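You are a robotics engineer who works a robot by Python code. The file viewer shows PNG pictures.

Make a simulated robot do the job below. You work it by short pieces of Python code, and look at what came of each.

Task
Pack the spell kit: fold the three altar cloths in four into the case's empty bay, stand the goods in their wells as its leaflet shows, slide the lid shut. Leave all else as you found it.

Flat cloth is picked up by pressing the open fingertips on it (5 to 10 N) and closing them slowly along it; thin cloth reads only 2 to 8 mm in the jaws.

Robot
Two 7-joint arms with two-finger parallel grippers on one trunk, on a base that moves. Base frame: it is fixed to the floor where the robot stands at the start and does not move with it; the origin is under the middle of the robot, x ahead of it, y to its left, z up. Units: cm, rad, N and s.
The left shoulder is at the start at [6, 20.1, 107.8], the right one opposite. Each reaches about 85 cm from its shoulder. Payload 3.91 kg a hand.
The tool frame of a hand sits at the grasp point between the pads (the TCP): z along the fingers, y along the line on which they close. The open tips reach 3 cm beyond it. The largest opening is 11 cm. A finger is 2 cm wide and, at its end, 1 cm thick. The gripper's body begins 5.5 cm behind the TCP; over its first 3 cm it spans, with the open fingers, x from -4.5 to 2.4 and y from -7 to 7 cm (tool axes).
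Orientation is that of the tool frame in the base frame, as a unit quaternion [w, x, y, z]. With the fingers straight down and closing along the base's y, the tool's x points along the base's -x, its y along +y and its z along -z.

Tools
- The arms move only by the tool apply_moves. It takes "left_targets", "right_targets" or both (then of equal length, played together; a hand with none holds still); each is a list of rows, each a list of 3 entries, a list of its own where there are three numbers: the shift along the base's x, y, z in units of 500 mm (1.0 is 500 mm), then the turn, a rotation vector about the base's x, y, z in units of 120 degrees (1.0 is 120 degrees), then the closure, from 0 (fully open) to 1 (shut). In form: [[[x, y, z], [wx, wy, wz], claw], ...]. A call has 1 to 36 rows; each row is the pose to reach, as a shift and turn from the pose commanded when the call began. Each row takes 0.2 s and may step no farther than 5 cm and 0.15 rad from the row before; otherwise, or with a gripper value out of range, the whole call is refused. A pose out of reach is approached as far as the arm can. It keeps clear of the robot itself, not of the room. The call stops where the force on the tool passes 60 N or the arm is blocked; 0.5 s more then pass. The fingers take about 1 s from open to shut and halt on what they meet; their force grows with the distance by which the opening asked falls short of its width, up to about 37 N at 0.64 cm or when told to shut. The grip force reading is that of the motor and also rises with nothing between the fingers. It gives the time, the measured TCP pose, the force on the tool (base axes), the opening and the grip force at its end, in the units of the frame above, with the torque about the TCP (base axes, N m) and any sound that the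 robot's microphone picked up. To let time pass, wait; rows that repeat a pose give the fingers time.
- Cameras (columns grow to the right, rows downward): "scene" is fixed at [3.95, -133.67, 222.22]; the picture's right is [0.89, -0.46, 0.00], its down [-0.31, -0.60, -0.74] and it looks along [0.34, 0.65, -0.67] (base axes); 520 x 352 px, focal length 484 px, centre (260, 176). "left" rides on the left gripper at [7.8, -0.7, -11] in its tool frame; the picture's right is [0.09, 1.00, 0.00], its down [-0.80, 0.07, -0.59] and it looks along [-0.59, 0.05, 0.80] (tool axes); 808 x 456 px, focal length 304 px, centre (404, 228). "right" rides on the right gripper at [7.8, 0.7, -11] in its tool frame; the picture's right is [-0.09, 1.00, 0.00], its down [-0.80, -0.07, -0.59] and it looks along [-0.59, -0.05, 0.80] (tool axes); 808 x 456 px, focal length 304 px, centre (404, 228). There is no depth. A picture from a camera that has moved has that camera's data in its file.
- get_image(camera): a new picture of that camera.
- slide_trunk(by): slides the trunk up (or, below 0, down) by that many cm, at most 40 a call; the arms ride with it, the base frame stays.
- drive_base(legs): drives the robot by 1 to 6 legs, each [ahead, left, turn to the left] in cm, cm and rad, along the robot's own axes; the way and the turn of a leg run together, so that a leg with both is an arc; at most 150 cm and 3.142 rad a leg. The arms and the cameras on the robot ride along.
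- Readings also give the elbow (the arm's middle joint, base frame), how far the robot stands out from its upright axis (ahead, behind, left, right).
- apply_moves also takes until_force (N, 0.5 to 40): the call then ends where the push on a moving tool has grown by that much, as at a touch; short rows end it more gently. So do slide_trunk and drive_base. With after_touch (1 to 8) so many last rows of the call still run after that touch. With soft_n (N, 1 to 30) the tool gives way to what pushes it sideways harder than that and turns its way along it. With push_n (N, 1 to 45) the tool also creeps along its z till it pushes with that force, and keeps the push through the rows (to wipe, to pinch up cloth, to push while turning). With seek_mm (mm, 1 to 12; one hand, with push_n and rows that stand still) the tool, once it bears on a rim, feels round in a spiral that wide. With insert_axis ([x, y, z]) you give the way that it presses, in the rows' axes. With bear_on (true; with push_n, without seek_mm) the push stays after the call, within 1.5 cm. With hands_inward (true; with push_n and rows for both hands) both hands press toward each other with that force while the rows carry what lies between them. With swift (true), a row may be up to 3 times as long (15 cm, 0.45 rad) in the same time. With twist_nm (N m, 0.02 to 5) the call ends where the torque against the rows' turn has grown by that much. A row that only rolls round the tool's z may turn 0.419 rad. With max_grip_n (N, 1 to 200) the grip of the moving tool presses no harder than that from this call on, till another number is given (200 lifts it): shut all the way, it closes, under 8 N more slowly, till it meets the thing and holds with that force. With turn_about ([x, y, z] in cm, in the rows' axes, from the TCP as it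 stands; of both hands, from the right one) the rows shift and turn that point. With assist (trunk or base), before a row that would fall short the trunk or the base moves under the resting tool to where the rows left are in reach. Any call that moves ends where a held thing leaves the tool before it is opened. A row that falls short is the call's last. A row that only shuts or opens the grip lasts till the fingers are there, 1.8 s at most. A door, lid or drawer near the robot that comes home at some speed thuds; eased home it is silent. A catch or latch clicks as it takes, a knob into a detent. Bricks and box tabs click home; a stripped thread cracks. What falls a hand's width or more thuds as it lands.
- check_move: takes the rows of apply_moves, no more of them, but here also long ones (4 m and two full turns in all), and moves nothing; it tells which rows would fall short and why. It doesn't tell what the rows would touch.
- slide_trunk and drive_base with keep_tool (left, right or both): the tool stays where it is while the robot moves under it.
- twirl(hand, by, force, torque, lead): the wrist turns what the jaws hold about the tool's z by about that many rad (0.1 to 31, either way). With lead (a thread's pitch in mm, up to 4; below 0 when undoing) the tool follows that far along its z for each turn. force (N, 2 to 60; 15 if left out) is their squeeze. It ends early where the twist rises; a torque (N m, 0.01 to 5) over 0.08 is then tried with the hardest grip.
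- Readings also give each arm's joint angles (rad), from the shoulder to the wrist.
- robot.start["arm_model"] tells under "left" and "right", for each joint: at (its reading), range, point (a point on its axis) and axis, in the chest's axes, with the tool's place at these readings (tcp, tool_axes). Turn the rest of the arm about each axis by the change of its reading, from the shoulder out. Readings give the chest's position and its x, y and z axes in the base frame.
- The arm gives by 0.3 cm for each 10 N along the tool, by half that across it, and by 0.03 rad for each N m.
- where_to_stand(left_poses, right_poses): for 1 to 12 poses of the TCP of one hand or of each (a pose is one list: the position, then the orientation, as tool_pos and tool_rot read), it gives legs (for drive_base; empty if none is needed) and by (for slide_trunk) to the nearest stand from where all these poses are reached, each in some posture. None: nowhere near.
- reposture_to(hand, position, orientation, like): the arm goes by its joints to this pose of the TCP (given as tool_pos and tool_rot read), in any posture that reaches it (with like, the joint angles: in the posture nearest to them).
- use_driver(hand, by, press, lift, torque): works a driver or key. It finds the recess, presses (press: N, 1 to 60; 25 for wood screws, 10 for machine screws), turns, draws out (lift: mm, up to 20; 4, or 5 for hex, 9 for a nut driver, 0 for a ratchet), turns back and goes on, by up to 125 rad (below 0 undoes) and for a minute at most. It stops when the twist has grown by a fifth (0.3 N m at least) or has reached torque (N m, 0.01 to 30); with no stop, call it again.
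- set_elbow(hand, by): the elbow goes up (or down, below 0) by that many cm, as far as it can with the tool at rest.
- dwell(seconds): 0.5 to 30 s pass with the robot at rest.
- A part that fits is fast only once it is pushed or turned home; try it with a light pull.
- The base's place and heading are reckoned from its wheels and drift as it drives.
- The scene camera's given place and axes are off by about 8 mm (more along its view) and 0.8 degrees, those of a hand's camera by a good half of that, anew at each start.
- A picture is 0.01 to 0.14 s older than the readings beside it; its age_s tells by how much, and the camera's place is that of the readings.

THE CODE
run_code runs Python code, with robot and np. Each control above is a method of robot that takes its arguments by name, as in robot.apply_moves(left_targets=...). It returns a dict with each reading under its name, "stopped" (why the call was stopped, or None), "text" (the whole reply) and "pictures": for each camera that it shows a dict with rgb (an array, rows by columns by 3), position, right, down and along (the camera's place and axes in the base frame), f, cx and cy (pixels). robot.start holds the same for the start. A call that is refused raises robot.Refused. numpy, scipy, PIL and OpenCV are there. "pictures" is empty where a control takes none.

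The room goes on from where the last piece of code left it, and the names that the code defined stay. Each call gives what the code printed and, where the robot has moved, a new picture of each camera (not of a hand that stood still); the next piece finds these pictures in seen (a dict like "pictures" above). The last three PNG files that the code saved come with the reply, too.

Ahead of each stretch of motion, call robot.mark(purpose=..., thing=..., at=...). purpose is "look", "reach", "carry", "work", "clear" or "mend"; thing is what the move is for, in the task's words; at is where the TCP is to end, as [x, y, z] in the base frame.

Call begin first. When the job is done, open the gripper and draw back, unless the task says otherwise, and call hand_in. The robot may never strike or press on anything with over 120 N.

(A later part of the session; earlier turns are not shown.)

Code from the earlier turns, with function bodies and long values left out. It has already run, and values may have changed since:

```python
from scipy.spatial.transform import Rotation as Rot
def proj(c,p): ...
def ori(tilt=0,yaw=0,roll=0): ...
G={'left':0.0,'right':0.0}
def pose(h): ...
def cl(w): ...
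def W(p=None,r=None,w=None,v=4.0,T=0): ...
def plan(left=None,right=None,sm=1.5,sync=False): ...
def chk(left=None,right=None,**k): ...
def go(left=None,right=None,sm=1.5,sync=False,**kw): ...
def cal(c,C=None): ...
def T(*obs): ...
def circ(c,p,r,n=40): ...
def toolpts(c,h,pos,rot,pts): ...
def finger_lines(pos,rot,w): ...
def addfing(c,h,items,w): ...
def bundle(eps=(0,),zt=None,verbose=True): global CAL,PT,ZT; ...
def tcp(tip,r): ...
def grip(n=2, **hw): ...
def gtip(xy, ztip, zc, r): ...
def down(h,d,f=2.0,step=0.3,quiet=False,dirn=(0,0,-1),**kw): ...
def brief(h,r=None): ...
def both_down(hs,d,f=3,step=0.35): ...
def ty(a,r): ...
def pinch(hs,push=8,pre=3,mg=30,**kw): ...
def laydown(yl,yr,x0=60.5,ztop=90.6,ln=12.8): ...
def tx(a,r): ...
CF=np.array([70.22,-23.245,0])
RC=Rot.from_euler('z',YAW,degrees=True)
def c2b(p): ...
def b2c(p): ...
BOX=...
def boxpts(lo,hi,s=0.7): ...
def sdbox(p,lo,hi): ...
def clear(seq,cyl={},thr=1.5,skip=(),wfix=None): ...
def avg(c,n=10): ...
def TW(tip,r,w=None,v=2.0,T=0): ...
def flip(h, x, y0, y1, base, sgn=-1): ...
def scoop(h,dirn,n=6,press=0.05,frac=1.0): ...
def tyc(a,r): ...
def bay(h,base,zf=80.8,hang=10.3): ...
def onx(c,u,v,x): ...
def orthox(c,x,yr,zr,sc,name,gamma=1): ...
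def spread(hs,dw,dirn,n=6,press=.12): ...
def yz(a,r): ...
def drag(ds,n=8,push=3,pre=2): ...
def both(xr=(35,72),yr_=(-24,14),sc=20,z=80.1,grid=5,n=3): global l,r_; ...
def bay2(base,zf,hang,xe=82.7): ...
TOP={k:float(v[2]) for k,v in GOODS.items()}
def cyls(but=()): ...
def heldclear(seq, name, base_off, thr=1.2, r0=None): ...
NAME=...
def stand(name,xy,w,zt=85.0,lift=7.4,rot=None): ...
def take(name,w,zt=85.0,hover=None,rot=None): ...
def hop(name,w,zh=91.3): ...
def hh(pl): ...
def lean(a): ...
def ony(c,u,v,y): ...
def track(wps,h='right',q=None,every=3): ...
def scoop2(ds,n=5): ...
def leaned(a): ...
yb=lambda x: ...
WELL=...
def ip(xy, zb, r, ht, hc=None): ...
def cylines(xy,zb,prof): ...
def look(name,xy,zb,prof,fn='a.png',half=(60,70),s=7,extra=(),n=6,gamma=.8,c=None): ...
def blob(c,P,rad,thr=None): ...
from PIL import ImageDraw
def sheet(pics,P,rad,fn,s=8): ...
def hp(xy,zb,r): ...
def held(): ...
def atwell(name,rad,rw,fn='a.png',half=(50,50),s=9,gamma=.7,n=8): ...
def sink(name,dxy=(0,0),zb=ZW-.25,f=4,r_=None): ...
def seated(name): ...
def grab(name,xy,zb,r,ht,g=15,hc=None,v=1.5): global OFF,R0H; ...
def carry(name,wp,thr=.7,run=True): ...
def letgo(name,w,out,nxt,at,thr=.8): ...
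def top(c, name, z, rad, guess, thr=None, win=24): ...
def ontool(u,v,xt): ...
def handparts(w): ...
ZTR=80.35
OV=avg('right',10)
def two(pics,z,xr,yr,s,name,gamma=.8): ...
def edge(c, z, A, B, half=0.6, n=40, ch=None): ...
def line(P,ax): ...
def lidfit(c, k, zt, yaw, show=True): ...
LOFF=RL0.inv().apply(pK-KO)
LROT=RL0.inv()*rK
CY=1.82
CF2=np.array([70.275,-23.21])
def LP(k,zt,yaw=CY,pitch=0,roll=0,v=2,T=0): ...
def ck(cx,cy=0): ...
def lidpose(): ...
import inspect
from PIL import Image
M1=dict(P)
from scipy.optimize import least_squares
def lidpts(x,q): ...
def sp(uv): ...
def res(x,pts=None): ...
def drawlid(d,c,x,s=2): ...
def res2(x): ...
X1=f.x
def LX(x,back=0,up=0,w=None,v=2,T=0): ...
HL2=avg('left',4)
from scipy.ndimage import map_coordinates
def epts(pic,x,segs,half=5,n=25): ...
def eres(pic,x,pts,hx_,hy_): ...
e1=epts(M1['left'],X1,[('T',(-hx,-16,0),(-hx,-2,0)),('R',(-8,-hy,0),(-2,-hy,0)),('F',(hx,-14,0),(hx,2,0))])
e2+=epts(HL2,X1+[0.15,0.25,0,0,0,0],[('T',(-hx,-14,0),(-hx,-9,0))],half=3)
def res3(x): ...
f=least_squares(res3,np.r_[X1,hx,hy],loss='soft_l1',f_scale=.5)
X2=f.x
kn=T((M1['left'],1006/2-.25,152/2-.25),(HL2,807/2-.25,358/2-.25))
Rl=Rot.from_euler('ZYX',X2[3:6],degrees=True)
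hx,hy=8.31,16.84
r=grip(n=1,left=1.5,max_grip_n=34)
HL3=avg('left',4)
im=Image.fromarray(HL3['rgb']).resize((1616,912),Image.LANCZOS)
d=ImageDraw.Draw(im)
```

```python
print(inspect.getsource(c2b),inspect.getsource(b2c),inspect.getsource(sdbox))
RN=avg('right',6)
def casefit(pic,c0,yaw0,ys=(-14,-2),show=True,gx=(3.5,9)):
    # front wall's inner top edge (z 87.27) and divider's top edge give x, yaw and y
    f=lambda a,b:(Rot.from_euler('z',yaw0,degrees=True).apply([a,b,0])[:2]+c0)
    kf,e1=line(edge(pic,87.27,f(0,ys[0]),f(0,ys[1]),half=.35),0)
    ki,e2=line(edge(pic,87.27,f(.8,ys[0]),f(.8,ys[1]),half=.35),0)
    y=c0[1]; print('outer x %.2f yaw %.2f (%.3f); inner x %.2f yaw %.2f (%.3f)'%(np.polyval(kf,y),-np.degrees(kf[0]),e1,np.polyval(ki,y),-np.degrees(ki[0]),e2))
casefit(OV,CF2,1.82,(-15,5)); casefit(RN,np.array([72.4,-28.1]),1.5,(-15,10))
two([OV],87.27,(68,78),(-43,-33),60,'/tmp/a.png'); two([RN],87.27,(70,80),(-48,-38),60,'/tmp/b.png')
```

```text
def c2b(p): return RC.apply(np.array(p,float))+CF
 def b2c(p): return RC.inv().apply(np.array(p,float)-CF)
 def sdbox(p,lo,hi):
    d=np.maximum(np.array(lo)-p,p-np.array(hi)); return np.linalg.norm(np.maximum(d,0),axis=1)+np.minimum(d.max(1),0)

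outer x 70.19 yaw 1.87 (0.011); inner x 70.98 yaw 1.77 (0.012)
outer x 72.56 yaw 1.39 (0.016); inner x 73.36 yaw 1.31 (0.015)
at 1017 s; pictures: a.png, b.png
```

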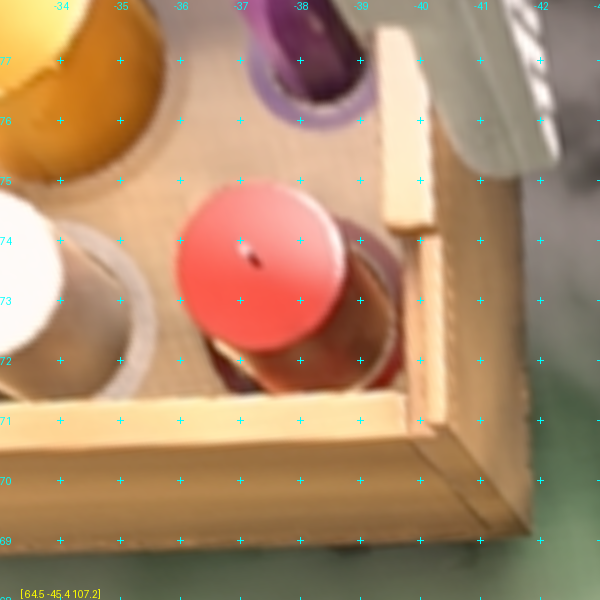

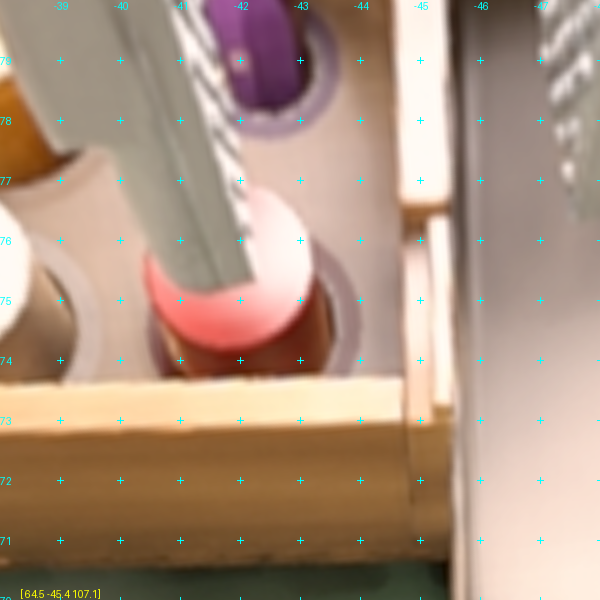

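```python
CF_old,RC_old=CF.copy(),RC; print(CF,RC.as_euler('ZYX',degrees=True))
CF=np.array([72.56,-28.17,CF[2]]); RC=Rot.from_euler('z',1.35,degrees=True)
gx,gy=np.meshgrid(np.linspace(-hx,hx,18),np.linspace(-hy,hy,35)); LIDP=np.c_[gx.ravel(),gy.ravel(),np.full(gx.size,-.38)]
def lidclear(seq):
    for i,(p,r,g) in enumerate(seq):
        Rl=r*LROT.inv(); q=p-Rl.apply(LOFF)+Rl.apply(LIDP); qc=b2c(q)
        print(i,(p-Rl.apply(LOFF)).round(1),'case %.2f'%sdbox(qc,[0,-17.3,70],[17.4,17.3,88.35]).min(),'table %.2f'%(q[:,2].min()-79.96))
x=X2[:6]
wp=[LX(x+[0,0,1.6,0,0,0],v=1),LX([58.3,-6.2,89.5,60,0,-7],v=1.6),LX([57.5,-6.5,92,50,0,0],v=2),LP((57.5,-14),92,CY,v=2.5)]
pl=plan(wp,None); lidclear(pl['left']); chk(wp,None); print(clear(pl['left'],thr=3))
```

```text
[ 70.22  -23.245   0.   ] [1.79 0.   0.  ]
0 [58.9 -6.3 85. ] case 0.17 table 0.27
1 [58.9 -6.3 85.9] case 0.83 table 1.14
2 [58.8 -6.2 87. ] case 1.53 table 2.80
3 [58.5 -6.2 88.4] case 2.10 table 5.20
4 [58.2 -6.3 89.8] case 2.61 table 7.72
5 [57.7 -6.4 91.2] case 3.06 table 10.27
6 [57.5 -7.1 92. ] case 3.26 table 11.59
7 [57.6 -8.2 92. ] case 3.27 table 11.66
8 [57.6 -9.3 92. ] case 3.27 table 11.66
9 [ 57.6 -10.4  92. ] case 3.28 table 11.66
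10 [ 57.6 -11.5  92. ] case 3.75 table 11.66
11 [ 57.6 -12.6  92. ] case 4.93 table 11.66
12 [ 57.5 -13.6  92. ] case 6.43 table 11.66
13 [ 57.5 -14.   92. ] case 7.08 table 11.66
14 rows: every row is in reach
{}
at 1017 s; pictures: scene
```

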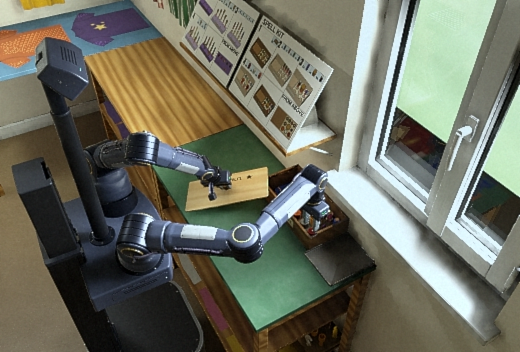

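```python
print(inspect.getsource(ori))
rg=ori(8,1.35); tip=np.array([80.0,-44.97,87.0]); pg=tip-3*rg.apply([0,0,1]); print(pg)
wr=[W(pg-2.6*rg.apply([0,0,1]),rg,w=2.4,v=1.5),W(pg,rg,v=.8)]
DC=np.array([-2.37,4.96,0])
wr2=wr+[W(pg+DC,ori(8,1.82),v=.8)]
chk(None,wr2)
BOX['sill']=([84.5-72.56-.5,-80,100],[22,-3,105]); BOX['wall']=([17.5,-80,70],[25,90,200]); BOX['shelf']=([-3.5,-4.3,116.6],[21,90,118.8])
print(clear(plan(None,wr)['right'],thr=3))
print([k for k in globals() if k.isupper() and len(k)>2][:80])
```

```text
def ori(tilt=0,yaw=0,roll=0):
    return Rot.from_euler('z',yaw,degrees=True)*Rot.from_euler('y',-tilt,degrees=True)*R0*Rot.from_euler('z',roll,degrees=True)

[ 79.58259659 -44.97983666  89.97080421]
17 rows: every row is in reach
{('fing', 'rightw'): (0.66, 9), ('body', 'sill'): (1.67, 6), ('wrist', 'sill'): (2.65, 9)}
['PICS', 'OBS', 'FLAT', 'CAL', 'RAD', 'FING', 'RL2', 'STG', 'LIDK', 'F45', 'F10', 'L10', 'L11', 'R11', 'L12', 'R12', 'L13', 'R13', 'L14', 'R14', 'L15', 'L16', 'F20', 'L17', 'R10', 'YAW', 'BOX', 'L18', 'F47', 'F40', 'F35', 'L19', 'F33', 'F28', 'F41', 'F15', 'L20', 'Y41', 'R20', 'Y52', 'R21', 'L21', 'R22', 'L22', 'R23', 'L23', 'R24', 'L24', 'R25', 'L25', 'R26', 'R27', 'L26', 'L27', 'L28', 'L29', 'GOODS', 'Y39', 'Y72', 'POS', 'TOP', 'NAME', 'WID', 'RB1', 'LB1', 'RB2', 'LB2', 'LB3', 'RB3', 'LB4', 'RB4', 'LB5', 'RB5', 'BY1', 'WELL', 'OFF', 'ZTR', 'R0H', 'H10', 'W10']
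at 1017 s; pictures: scene
```

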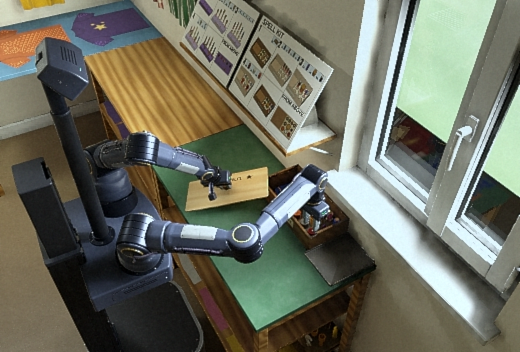

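```python
rg=ori(12,1.35); tip=np.array([79.7,-44.97,87.05]); pg=tip-3*rg.apply([0,0,1])
wr=[W(pg-2.6*rg.apply([0,0,1]),rg,w=2.4,v=.8)]
print(clear(plan(None,wr+[W(pg,rg)])['right'],thr=3)); print(NAME,TOP,WELL,ZTR)
robot.mark(purpose='mend',thing='lid',at=[float(x) for x in wp[-1]['p']])
r=go(wp,wr)
HL4=avg('left',4); RN2=avg('right',4)
pl_,Rl=lidpose(); xl=np.r_[pl_,Rl.as_euler('ZYX',degrees=True)]; print(xl.round(2))
im=Image.fromarray(HL4['rgb']).resize((1616,912),Image.LANCZOS); d=ImageDraw.Draw(im); drawlid(d,cal(HL4),xl); im.save('/tmp/a.png')
```

```text
{('fing', 'rightw'): (0.67, 10), ('fing', 'rightg'): (2.65, 9), ('body', 'sill'): (2.79, 10), ('fing', 'rightw0'): (2.69, 9)}
{'brown': 'brown bottle', 'pink': 'pink bottle', 'black': 'black bottle', 'green': 'green bottle', 'blue': 'blue bottle', 'red': 'red candle', 'orange': 'orange candle', 'white': 'white candle', 'tin': 'tin', 'crystal': 'crystal'} {'brown': 86.66, 'pink': 86.61, 'red': 85.96000000000001, 'black': 86.61, 'orange': 85.96000000000001, 'tin': 85.71000000000001, 'crystal': 86.36, 'white': 85.96000000000001, 'green': 86.61, 'blue': 86.61} {'black': (84.58, -24.85), 'green': (84.71, -28.85), 'pink': (84.84, -32.85), 'blue': (85.0, -36.83), 'brown': (79.54, -25.42), 'tin': (79.73, -31.2), 'crystal': (79.89, -36.68), 'orange': (74.26, -25.9), 'white': (74.42, -31.2), 'red': (74.58, -36.51)} 80.35
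t 1020.6 stopped: None
  left [ 56.51 -13.81  95.56] z [ 0.45 -0.05 -0.89] y [ 0.1   0.99 -0.01] F [-0.1, 0.1, -1.9] w 2.29 gf 36.2 q [-1.2   0.87 -0.78  1.95  0.24  0.29  0.28] elb [26.4, -7.7, 136.8]
  right [ 78.56 -44.99  92.49] z [ 0.2   0.   -0.98] y [-0.03  1.   -0.  ] F [-0.1, -0.4, 0.0] w 2.57 gf 0.0 q [ 0.59  1.31  1.34  0.9   1.53 -1.45 -2.9 ] elb [44.1, -53.1, 110.1]
  > left joints allow a turn about the tool's z of: [4.538, -3.491]
  > right joints allow a turn about the tool's z of: [5.934, 0.0]
  > robot x, y, heading: [11.27, -13.14, 0.006]
  > chest position: [11.28, -12.89, 108.01]
  > stops so far: 1
[ 57.54 -13.97  91.98   2.29   0.16  -0.26]
at 1021 s; pictures: scene, right, left, a.png
```

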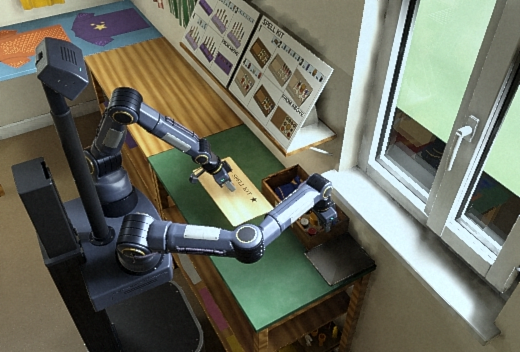

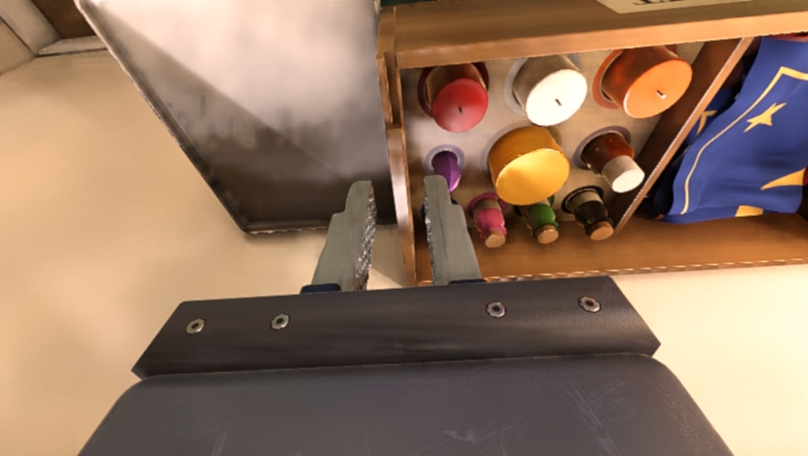

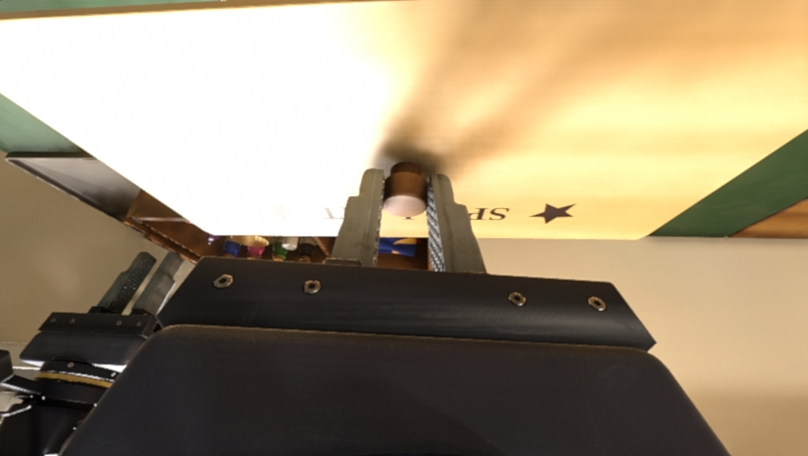

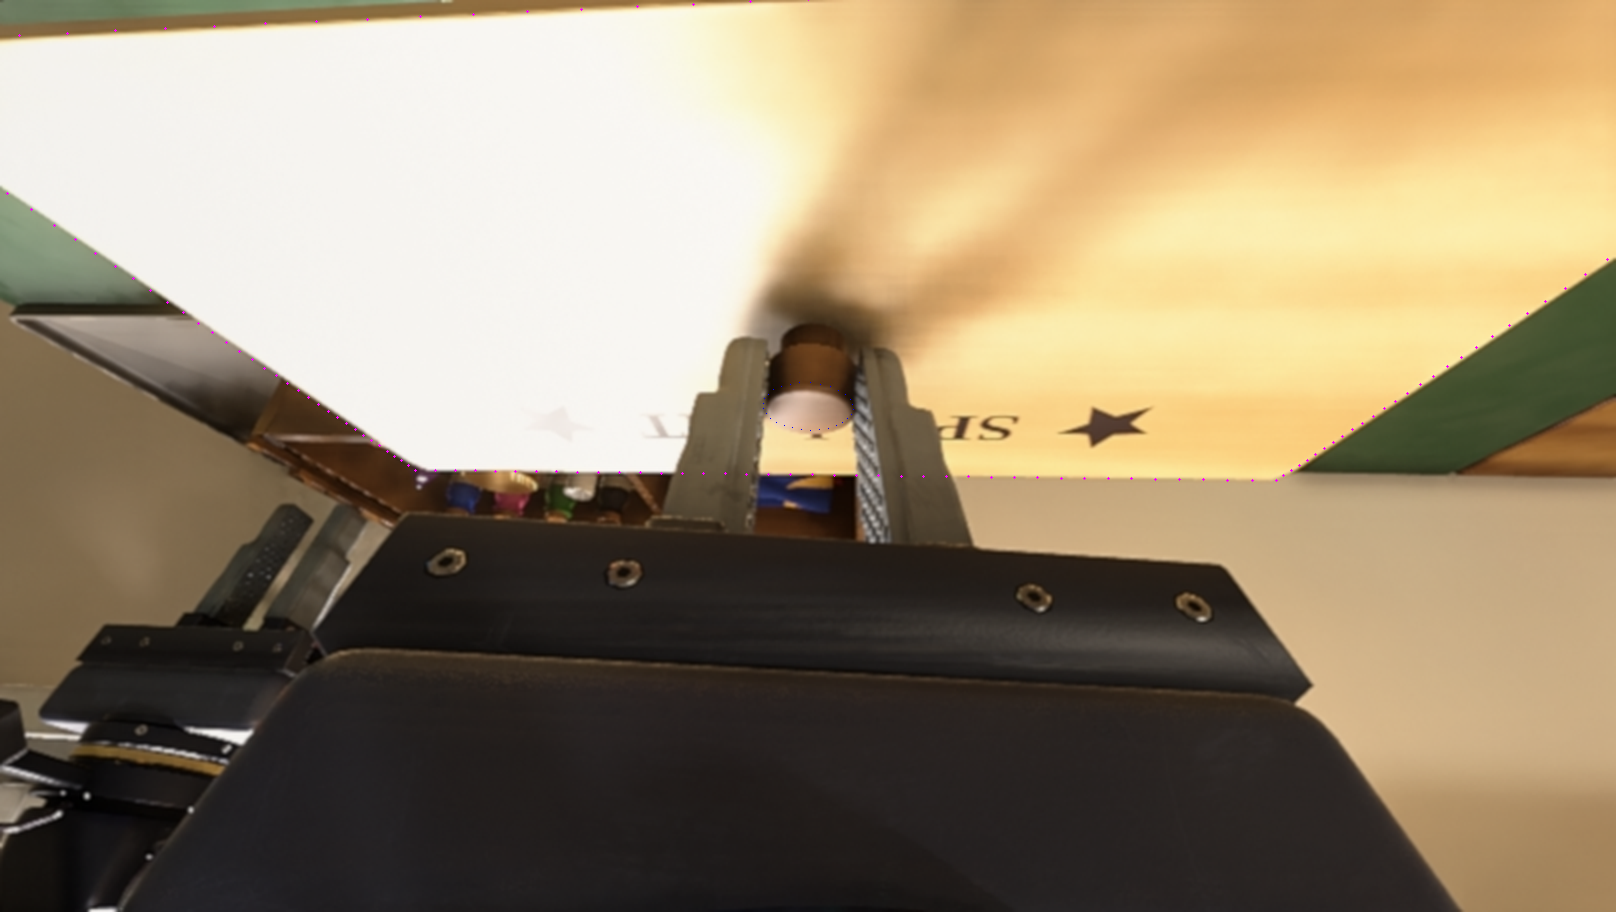

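```python
robot.mark(purpose='mend',thing='case',at=[float(x) for x in pg+DC])
r=go(None,[W(pg,rg,v=.7)],until_force=4,quiet=True); print(r['stopped'],r['right_tool_pos'],r['right_force'])
if not r['stopped']:
    r=grip(n=1,right=0.0,max_grip_n=34)
    print(r['right_width'],r['right_force'])
```

```text
None [79.04, -44.97, 90.04] [0.3, 0.2, -0.1]
t 1022.9 stopped: None
  left [ 56.47 -13.82  95.63] z [ 0.45 -0.06 -0.89] y [ 0.1   0.99 -0.01] F [-0.2, -0.1, -2.0] w 2.29 gf 36.6 q [-1.2   0.87 -0.78  1.95  0.24  0.29  0.28] elb [26.3, -7.7, 136.8]
  right [ 79.04 -44.98  90.  ] z [ 0.21  0.   -0.98] y [-0.02  1.   -0.  ] F [-0.8, 1.6, 0.5] w 0.78 gf 37.3 q [ 0.6   1.34  1.32  0.89  1.52 -1.4  -2.9 ] elb [44.3, -52.9, 108.9]
  > right joints allow a turn about the tool's z of: [5.934, 0.0]
  > robot x, y, heading: [11.27, -13.14, 0.006]
  > chest position: [11.27, -12.88, 108.01]
  > stops so far: 1
0.78 [-0.8, 1.6, 0.5]
at 1023 s; pictures: scene, right
```

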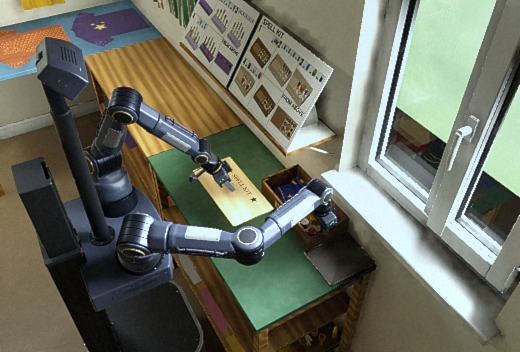

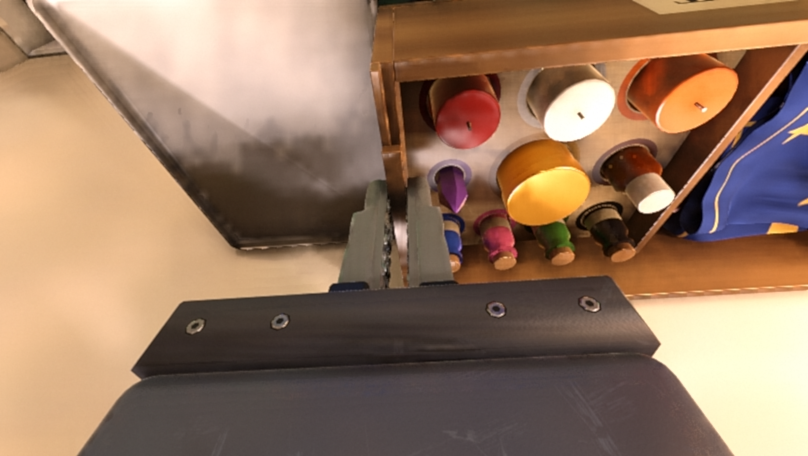

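```python
p0,r0=pose('right')
r=go(None,[W(p0+DC+[0,.1,0],Rot.from_euler('z',.47,degrees=True)*r0,v=.45)],until_force=20)
print(r['right_ft_torque'])
RN3=avg('right',4)
casefit(RN3,CF2,1.82,(-15,-2))
two([RN3],87.27,(68,80),(-43,-22),50,'/tmp/a.png')
```

```text
t 1026.0 stopped: None
  left [ 56.48 -13.85  95.61] z [ 0.45 -0.05 -0.89] y [ 0.1   0.99 -0.01] F [-0.1, 0.1, -2.0] w 2.29 gf 36.8 q [-1.2   0.87 -0.78  1.95  0.24  0.28  0.28] elb [26.4, -7.7, 136.9]
  right [ 76.76 -40.37  90.  ] z [ 0.21 -0.   -0.98] y [ 0.  1. -0.] F [1.6, -6.4, 0.1] w 0.78 gf 36.9 q [ 0.61  1.34  1.32  1.09  1.48 -1.42 -2.7 ] elb [43.9, -53.4, 108.9]
  > right joints allow a turn about the tool's z of: [5.76, -0.175]
  > robot x, y, heading: [11.28, -13.14, 0.006]
  > chest position: [11.3, -12.96, 108.12]
  > stops so far: 1
[0.02, -0.31, -0.53]
code306:8: RuntimeWarning: invalid value encountered in divide
  out.append(P+nn*(s_*w).sum()/w.sum())
Traceback (most recent call last):
  File "code326", line 5, in <module>
    casefit(RN3,CF2,1.82,(-15,-2))
    ~~~~~~~^^^^^^^^^^^^^^^^^^^^^^^
  File "code321", line 6, in casefit
    kf,e1=line(edge(pic,87.27,f(0,ys[0]),f(0,ys[1]),half=.35),0)
          ~~~~^^^^^^^^^^^^^^^^^^^^^^^^^^^^^^^^^^^^^^^^^^^^^^^^^^
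  File "code306", line 11, in line
    k=np.polyfit(P[:,1-ax],P[:,ax],1); e=P[:,ax]-np.polyval(k,P[:,1-ax]); m=np.abs(e)<2.5*e.std()+1e-6; k=np.polyfit(P[m,1-ax],P[m,ax],1); return k,e.std()
numpy.linalg.LinAlgError: SVD did not converge in Linear Least Squares
at 1026 s; pictures: scene, right
```

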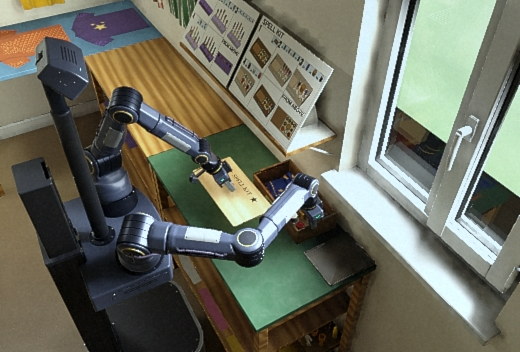

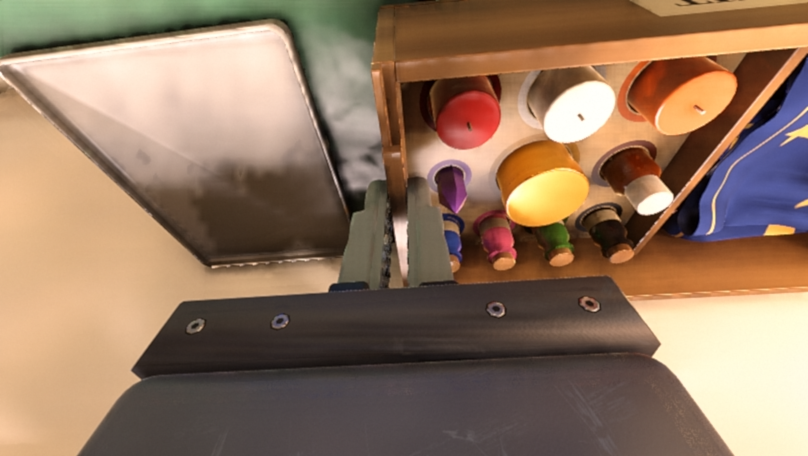

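```python
two([RN3],87.27,(68,80),(-43,-25),50,'/tmp/a.png')
try: casefit(RN3,np.array([70.55,-23.5]),0,(-15,-7))
except Exception as e: print(e)
# tray's corners: rim top
Image.fromarray(RN3['rgb'][:300,:400]).resize((1600,1200),Image.LANCZOS).save('/tmp/b.png')
Image.fromarray(RN['rgb'][40:280,160:420]).resize((1300,1200),Image.LANCZOS).save('/tmp/c.png')
```

```text
outer x 70.82 yaw -0.16 (0.011); inner x 71.59 yaw -0.28 (0.033)
at 1026 s; pictures: a.png, b.png, c.png
```

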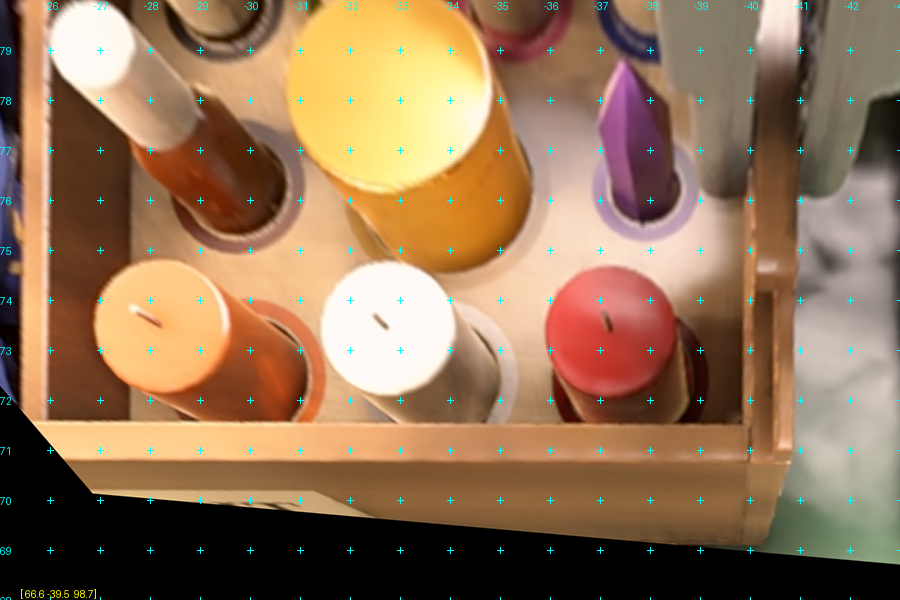

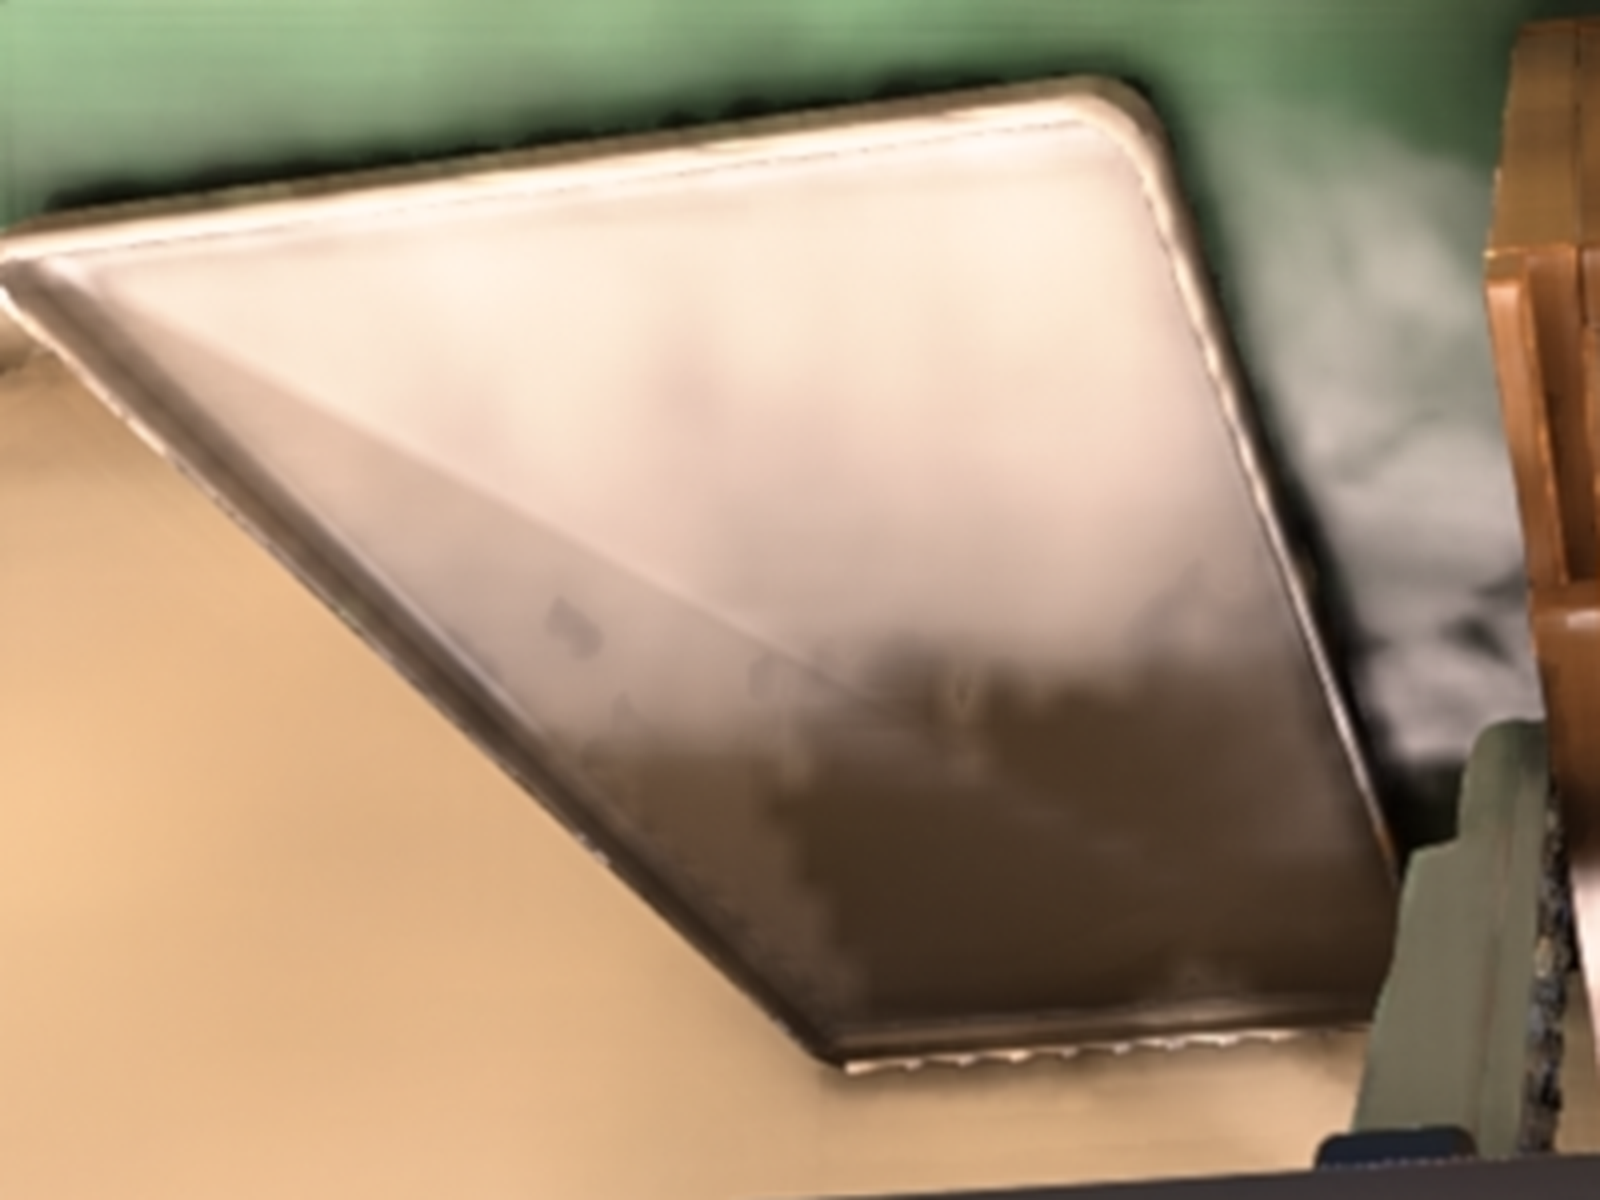

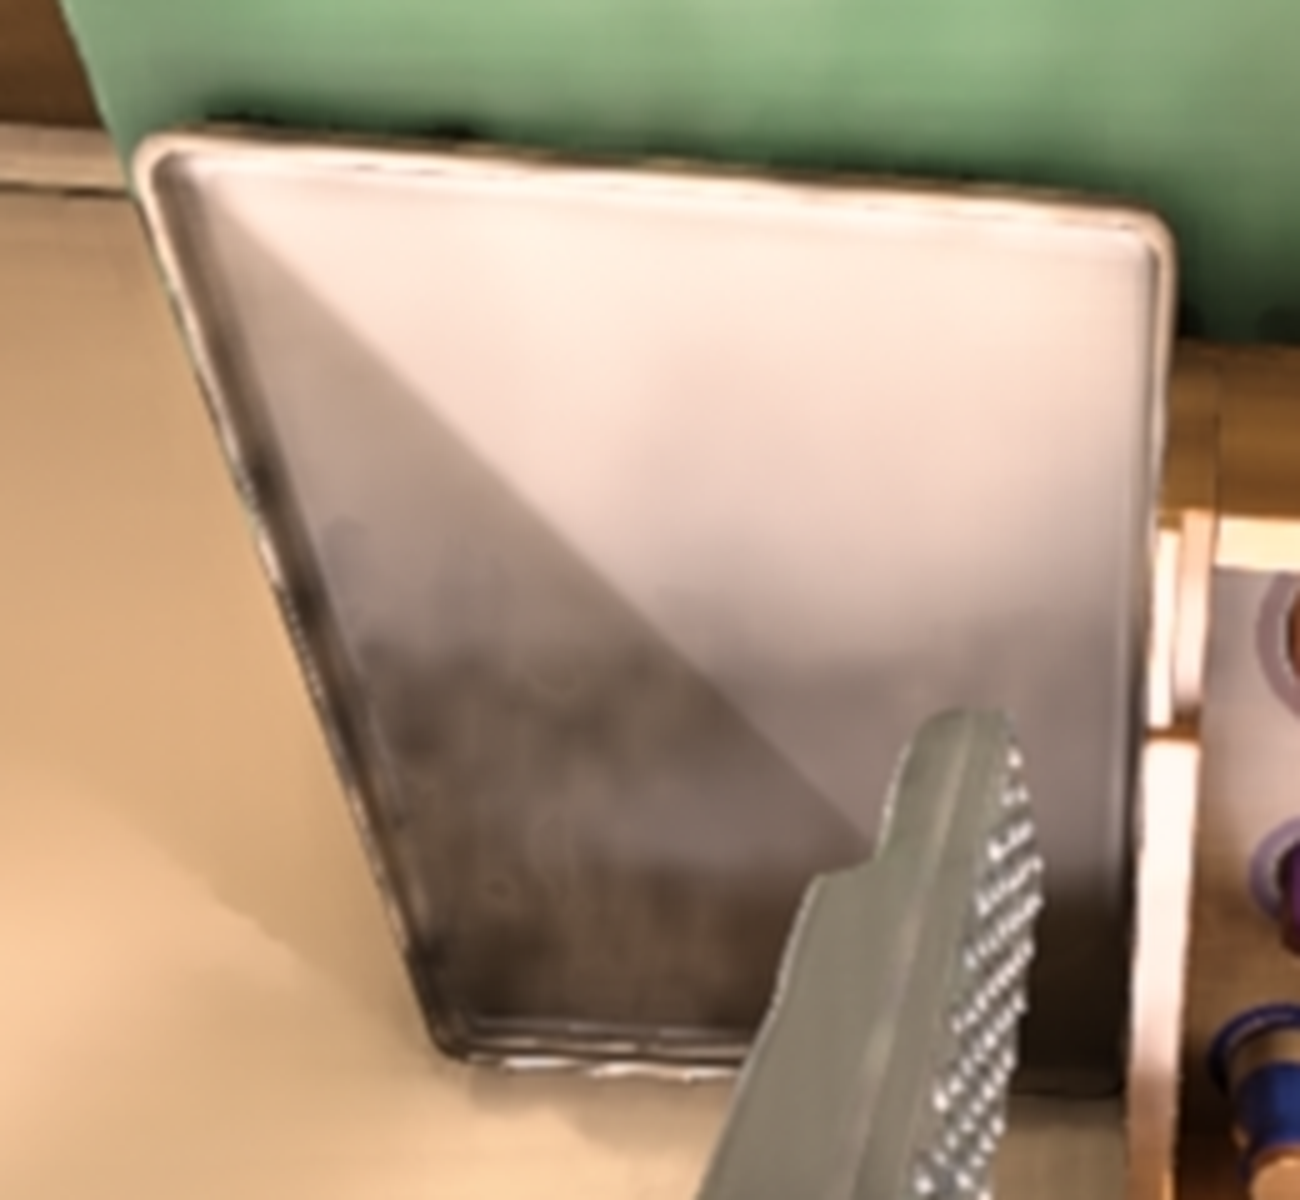

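```python
print(T((RN,249-.4,250.4-.4),(RN3,207.5-.4,265.5-.4)),T((RN,392-.4,85-.4),(RN3,283.7-.4,28.7-.4)))
two([OV,RN3],81.3,(67,92),(-65,-40),30,'/tmp/a.png')
CF=np.array([70.82,-23.35,0]); RC=Rot.from_euler('z',-.2,degrees=True)
BOX['sill']=([84.5-70.82-.3,-80,100],[22,-8.5,105]); BOX['wall']=([18.7,-80,70],[25,90,200]); BOX['shelf']=([-1.8,-9.1,116.6],[21,90,118.8])
```

```text
(array([ 90.74, -61.42,  80.88]), [0.05, 0.05]) (array([ 71.12, -45.88,  80.33]), [0.06, 0.06])
at 1026 s; pictures: a.png
```

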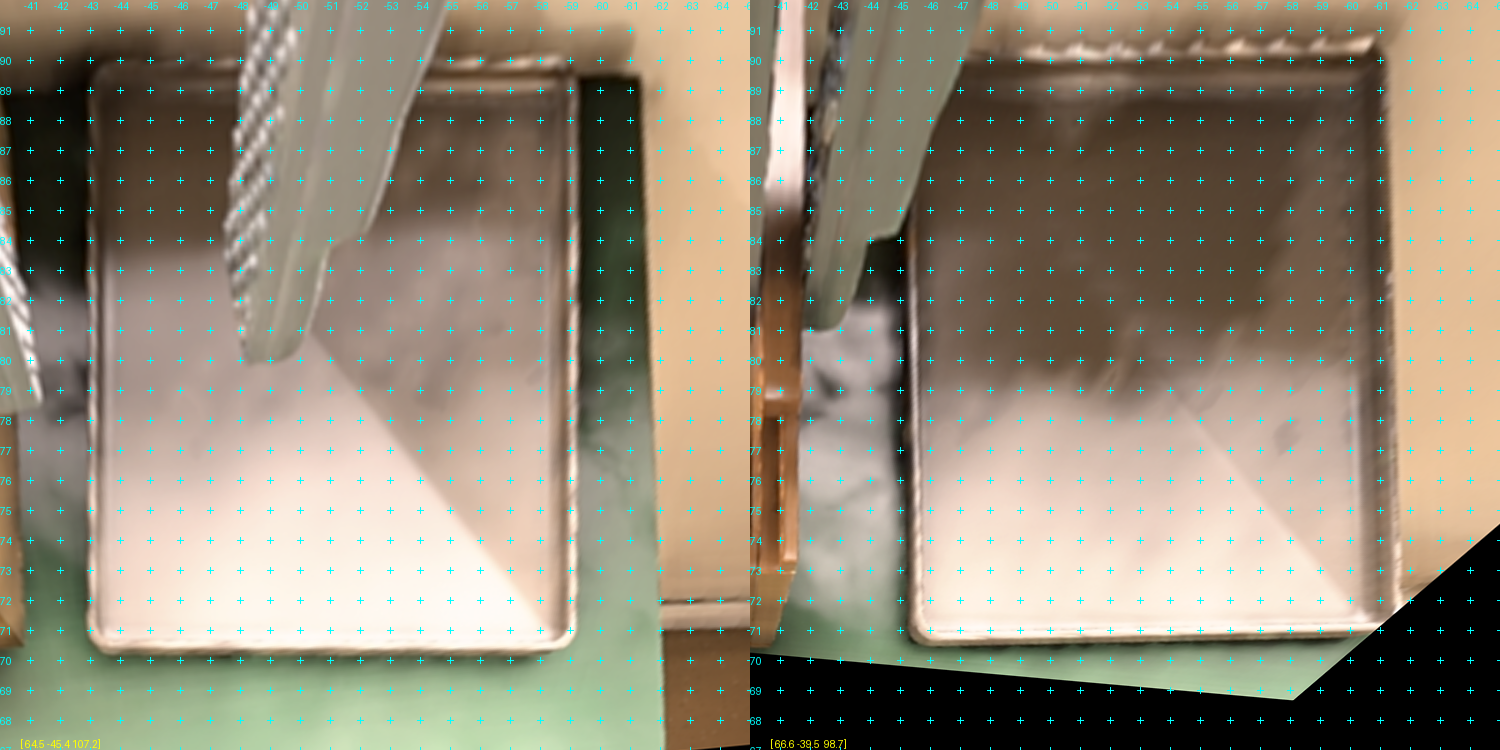

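```python
two([OV,RN],80.85,(67,92),(-65,-40),30,'/tmp/a.png')
p0,r0=pose('right'); zt_=r0.apply([0,0,1])
rt=ori(10,0); tipT=np.array([80.3,-63.9,80.45]); pT=tipT-3*rt.apply([0,0,1])
wrA=[W(p0+[0,.1,0]-3.2*zt_,r0,v=1.3),W([77.5,-47,93],rt,v=3),W([78.8,-60,88.5],rt,w=0,v=3.5),W(pT+[-.3,-.1,2.5],rt,v=2),W(pT,rt,v=1)]
wrB=[W(pT+[-.3,3.45,0],rt,v=.6)]
chk(None,wrA+wrB)
g0=G['right']; G['right']=cl(2.2)
print(clear(plan(None,wrA+wrB)['right'],thr=2.5)); G['right']=g0
```

```text
21 rows: right hand would fall short: row 7, 8, 9, 10, 11, 12, 13, 14, 15, 16, 17, 18, 19, 20, 21 (row 7: joint 7 at its end (1 is at the shoulder); short by 2.2 cm and 0.0 rad; another posture of the arm reaches the last pose; with assist the robot looks for a place from which the rows are in reach)
{('fing', 'rightw'): (0.53, 0), ('fing', 'table'): (0.23, 20)}
at 1026 s; pictures: scene, a.png
```

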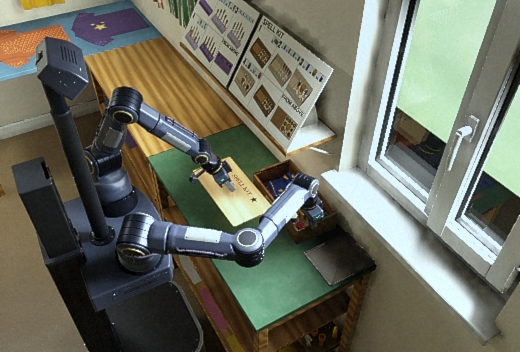

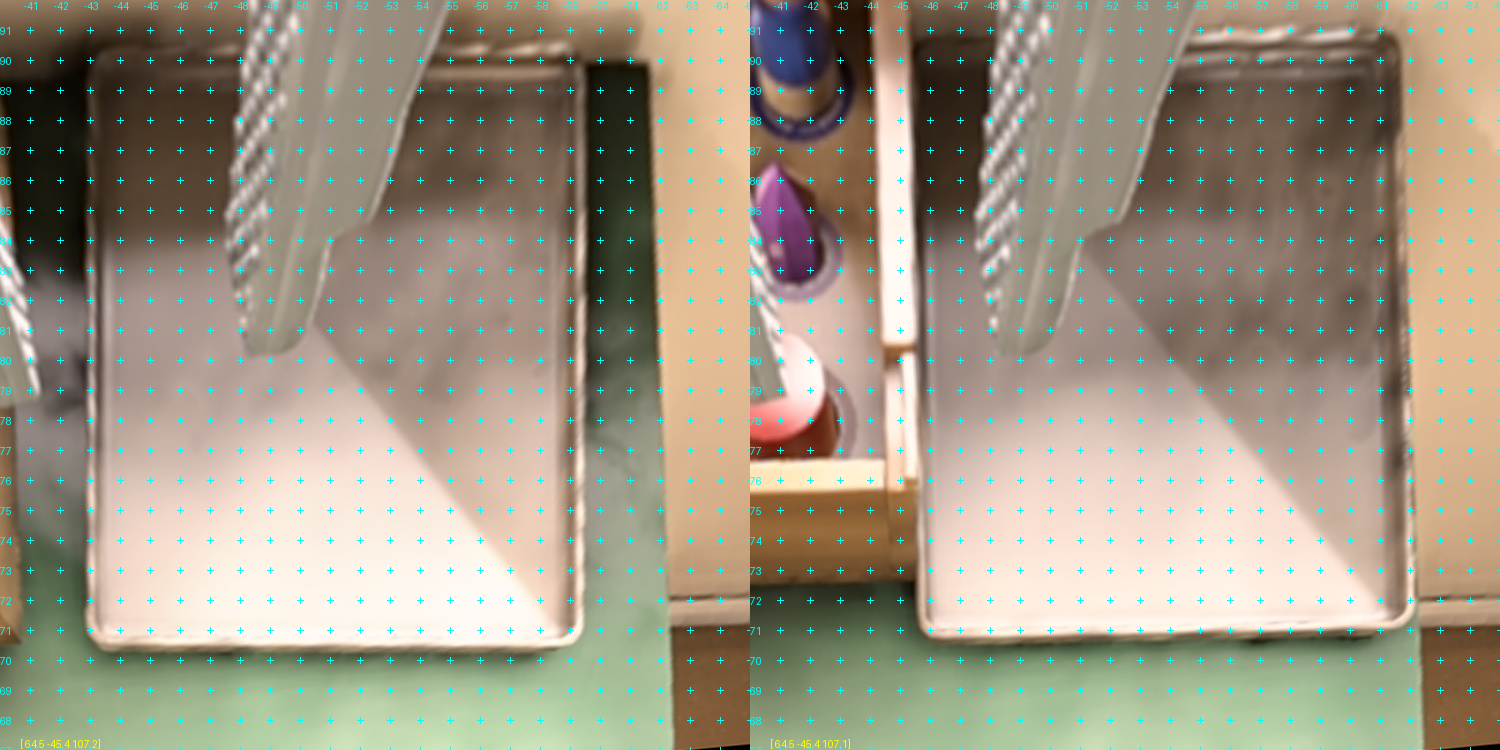

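```python
for yw in (-22,-30,-38):
    rt=ori(10,yw); ext=np.cos(np.radians(yw))+abs(np.sin(np.radians(yw)))
    tipT=np.array([80.7,-62.0-ext-.9,80.45]); pT=tipT-3*rt.apply([0,0,1])
    wrA=[W(p0+[0,.1,0]-3.2*zt_,r0,v=1.3),W([77.5,-47,93],ori(11,yw*.35),v=3),W([78.8,-60,88.5],rt,w=0,v=3.5),W(pT+[-.3,-.1,2.5],rt,v=2),W(pT,rt,v=1)]
    wrB=[W(pT+[-.2,3.45,0],rt,v=.6)]
    chk(None,wrA+wrB)
    g0=G['right']; G['right']=cl(2.2)
    print(yw,clear(plan(None,wrA+wrB)['right'],thr=2.5)); G['right']=g0
```

```text
21 rows: right hand would fall short: row 11, 12, 13, 14, 15, 16, 17, 18, 19, 20, 21 (row 11: joint 7 at its end (1 is at the shoulder); short by 2.1 cm and 0.0 rad; another posture of the arm reaches the last pose; with assist the robot looks for a place from which the rows are in reach)
-22 {('fing', 'rightw'): (0.53, 0), ('body', 'sill'): (0.18, 9), ('wrist', 'sill'): (2.45, 12), ('fing', 'table'): (0.23, 20)}
21 rows: right hand would fall short: row 11, 12, 13, 14, 15, 16, 17, 18, 19 (row 11: joint 7 at its end (1 is at the shoulder); short by 0.4 cm and 0.0 rad; another posture of the arm reaches the last pose; with assist the robot looks for a place from which the rows are in reach)
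-30 {('fing', 'rightw'): (0.53, 0), ('body', 'sill'): (-0.49, 9), ('wrist', 'sill'): (2.25, 12), ('fing', 'table'): (0.23, 20)}
21 rows: right hand would fall short: row 11, 12, 13, 14, 15, 16, 17, 18, 19 (row 11: joint 4 at its end (1 is at the shoulder); short by 0.3 cm and 0.0 rad; another posture of the arm reaches the last pose; with assist the robot looks for a place from which the rows are in reach)
-38 {('fing', 'rightw'): (0.53, 0), ('body', 'sill'): (-0.55, 8), ('wrist', 'sill'): (2.07, 12), ('body', 'wall'): (2.07, 14), ('fing', 'table'): (0.23, 20)}
at 1026 s; pictures: scene
```

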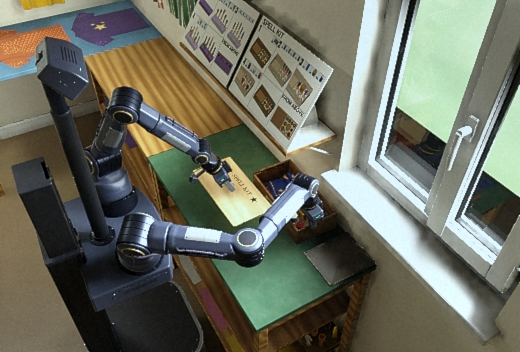

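```python
def nudge(tl,yw):
    rt=ori(tl,yw); corner=rt.apply([1,1,3])   # lowest corner of the left finger's outer face
    pT=np.array([80.4,-62.0-.9,80.22])-corner
    wrA=[W(p0+[0,.1,0]-3.2*zt_,r0,v=1.3),W([75.5,-47,92.5],ori((12+tl)/2,yw*.35),v=3),W([77,-60,87.5],rt,w=0,v=3.5),W(pT+[-.3,-.1,2.2],rt,v=2),W(pT,rt,v=1)]
    wrB=[W(pT+[-.2,3.45,0],rt,v=.6)]
    return wrA,wrB,pT,rt
for tl,yw in ((25,-15),(25,-25),(32,-20)):
    wrA,wrB,pT,rt=nudge(tl,yw)
    chk(None,wrA+wrB)
    g0=G['right']; G['right']=cl(2.2)
    print(tl,yw,pT.round(1),clear(plan(None,wrA+wrB)['right'],thr=2.5)); G['right']=g0
```

```text
21 rows: every row is in reach
25 -15 [ 79.8 -63.8  83.4] {('fing', 'rightw'): (0.53, 0), ('fing', 'table'): (0.17, 19)}
21 rows: every row is in reach
25 -25 [ 79.6 -63.7  83.4] {('fing', 'rightw'): (0.53, 0), ('fing', 'table'): (0.17, 19)}
21 rows: every row is in reach
32 -20 [ 79.4 -63.6  83.3] {('fing', 'rightw'): (0.53, 0), ('fing', 'table'): (0.17, 15)}
at 1026 s; pictures: scene
```

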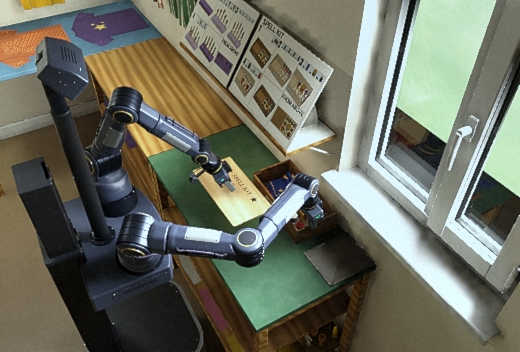

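```python
wrA,wrB,pT,rt=nudge(25,-15)
robot.mark(purpose='mend',thing='tray',at=[float(x) for x in wrB[-1]['p']])
r=grip(n=1,right=2.2,quiet=True); print(r['right_width'],r['right_force'],r['right_tool_pos'])
r=go(None,wrA)
if not r['stopped']:
    r=go(None,wrB,until_force=6)
RN4=avg('right',4)
two([RN4],80.85,(67,92),(-66,-40),30,'/tmp/a.png')
```

```text
2.2 [-0.1, -0.2, -0.1] [76.72, -40.29, 89.99]
t 1030.8 stopped: None
  left [ 56.47 -13.83  95.63] z [ 0.45 -0.06 -0.89] y [ 0.1   0.99 -0.01] F [0.0, -0.1, -1.9] w 2.29 gf 36.5 q [-1.2   0.87 -0.78  1.95  0.24  0.29  0.28] elb [26.4, -7.7, 136.9]
  right [ 79.47 -63.5   84.66] z [ 0.41 -0.1  -0.91] y [ 0.23  0.97 -0.01] F [-0.2, 0.0, 0.0] w 0.0 gf 28.1 q [ 0.81  1.37  1.26  0.71  1.52 -1.05 -3.  ] elb [39.9, -57.7, 106.1]
  > right hand out of reach, approached as far as the arm can: row 14 (row 14: joint 7 at its end (1 is at the shoulder); short by 1.0 cm and 0.0 rad)
  > right joints allow a turn about the tool's z of: [5.934, 0.0]
  > robot x, y, heading: [11.27, -13.14, 0.006]
  > chest position: [11.26, -12.93, 108.05]
  > stops so far: 1
t 1033.1 stopped: stopped in row 8 (right hand): the force on the tool changed by as much as was asked; the commanded pose now lies on the row's line, as far along as the tool got
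  left [ 56.47 -13.82  95.63] z [ 0.45 -0.06 -0.89] y [ 0.1   0.99 -0.01] F [-0.1, -0.2, -1.9] w 2.29 gf 36.6 q [-1.2   0.87 -0.78  1.95  0.24  0.29  0.28] elb [26.4, -7.7, 136.9]
  right [ 79.58 -60.72  83.56] z [ 0.41 -0.11 -0.91] y [ 0.26  0.97 -0.01] F [0.0, -0.1, 0.1] w 0.0 gf 28.9 q [ 0.8   1.38  1.23  0.8   1.48 -1.03 -2.86] elb [40.0, -57.6, 106.0]
  > right joints allow a turn about the tool's z of: [5.934, 0.0]
  > robot x, y, heading: [11.27, -13.13, 0.006]
  > chest position: [11.26, -12.93, 108.05]
  > stops so far: 1
  > stopped in row 8 (right hand): the force on the tool changed by as much as was asked; the commanded pose now lies on the row's line, as far along as the tool got
at 1033 s; pictures: scene, right, a.png
```

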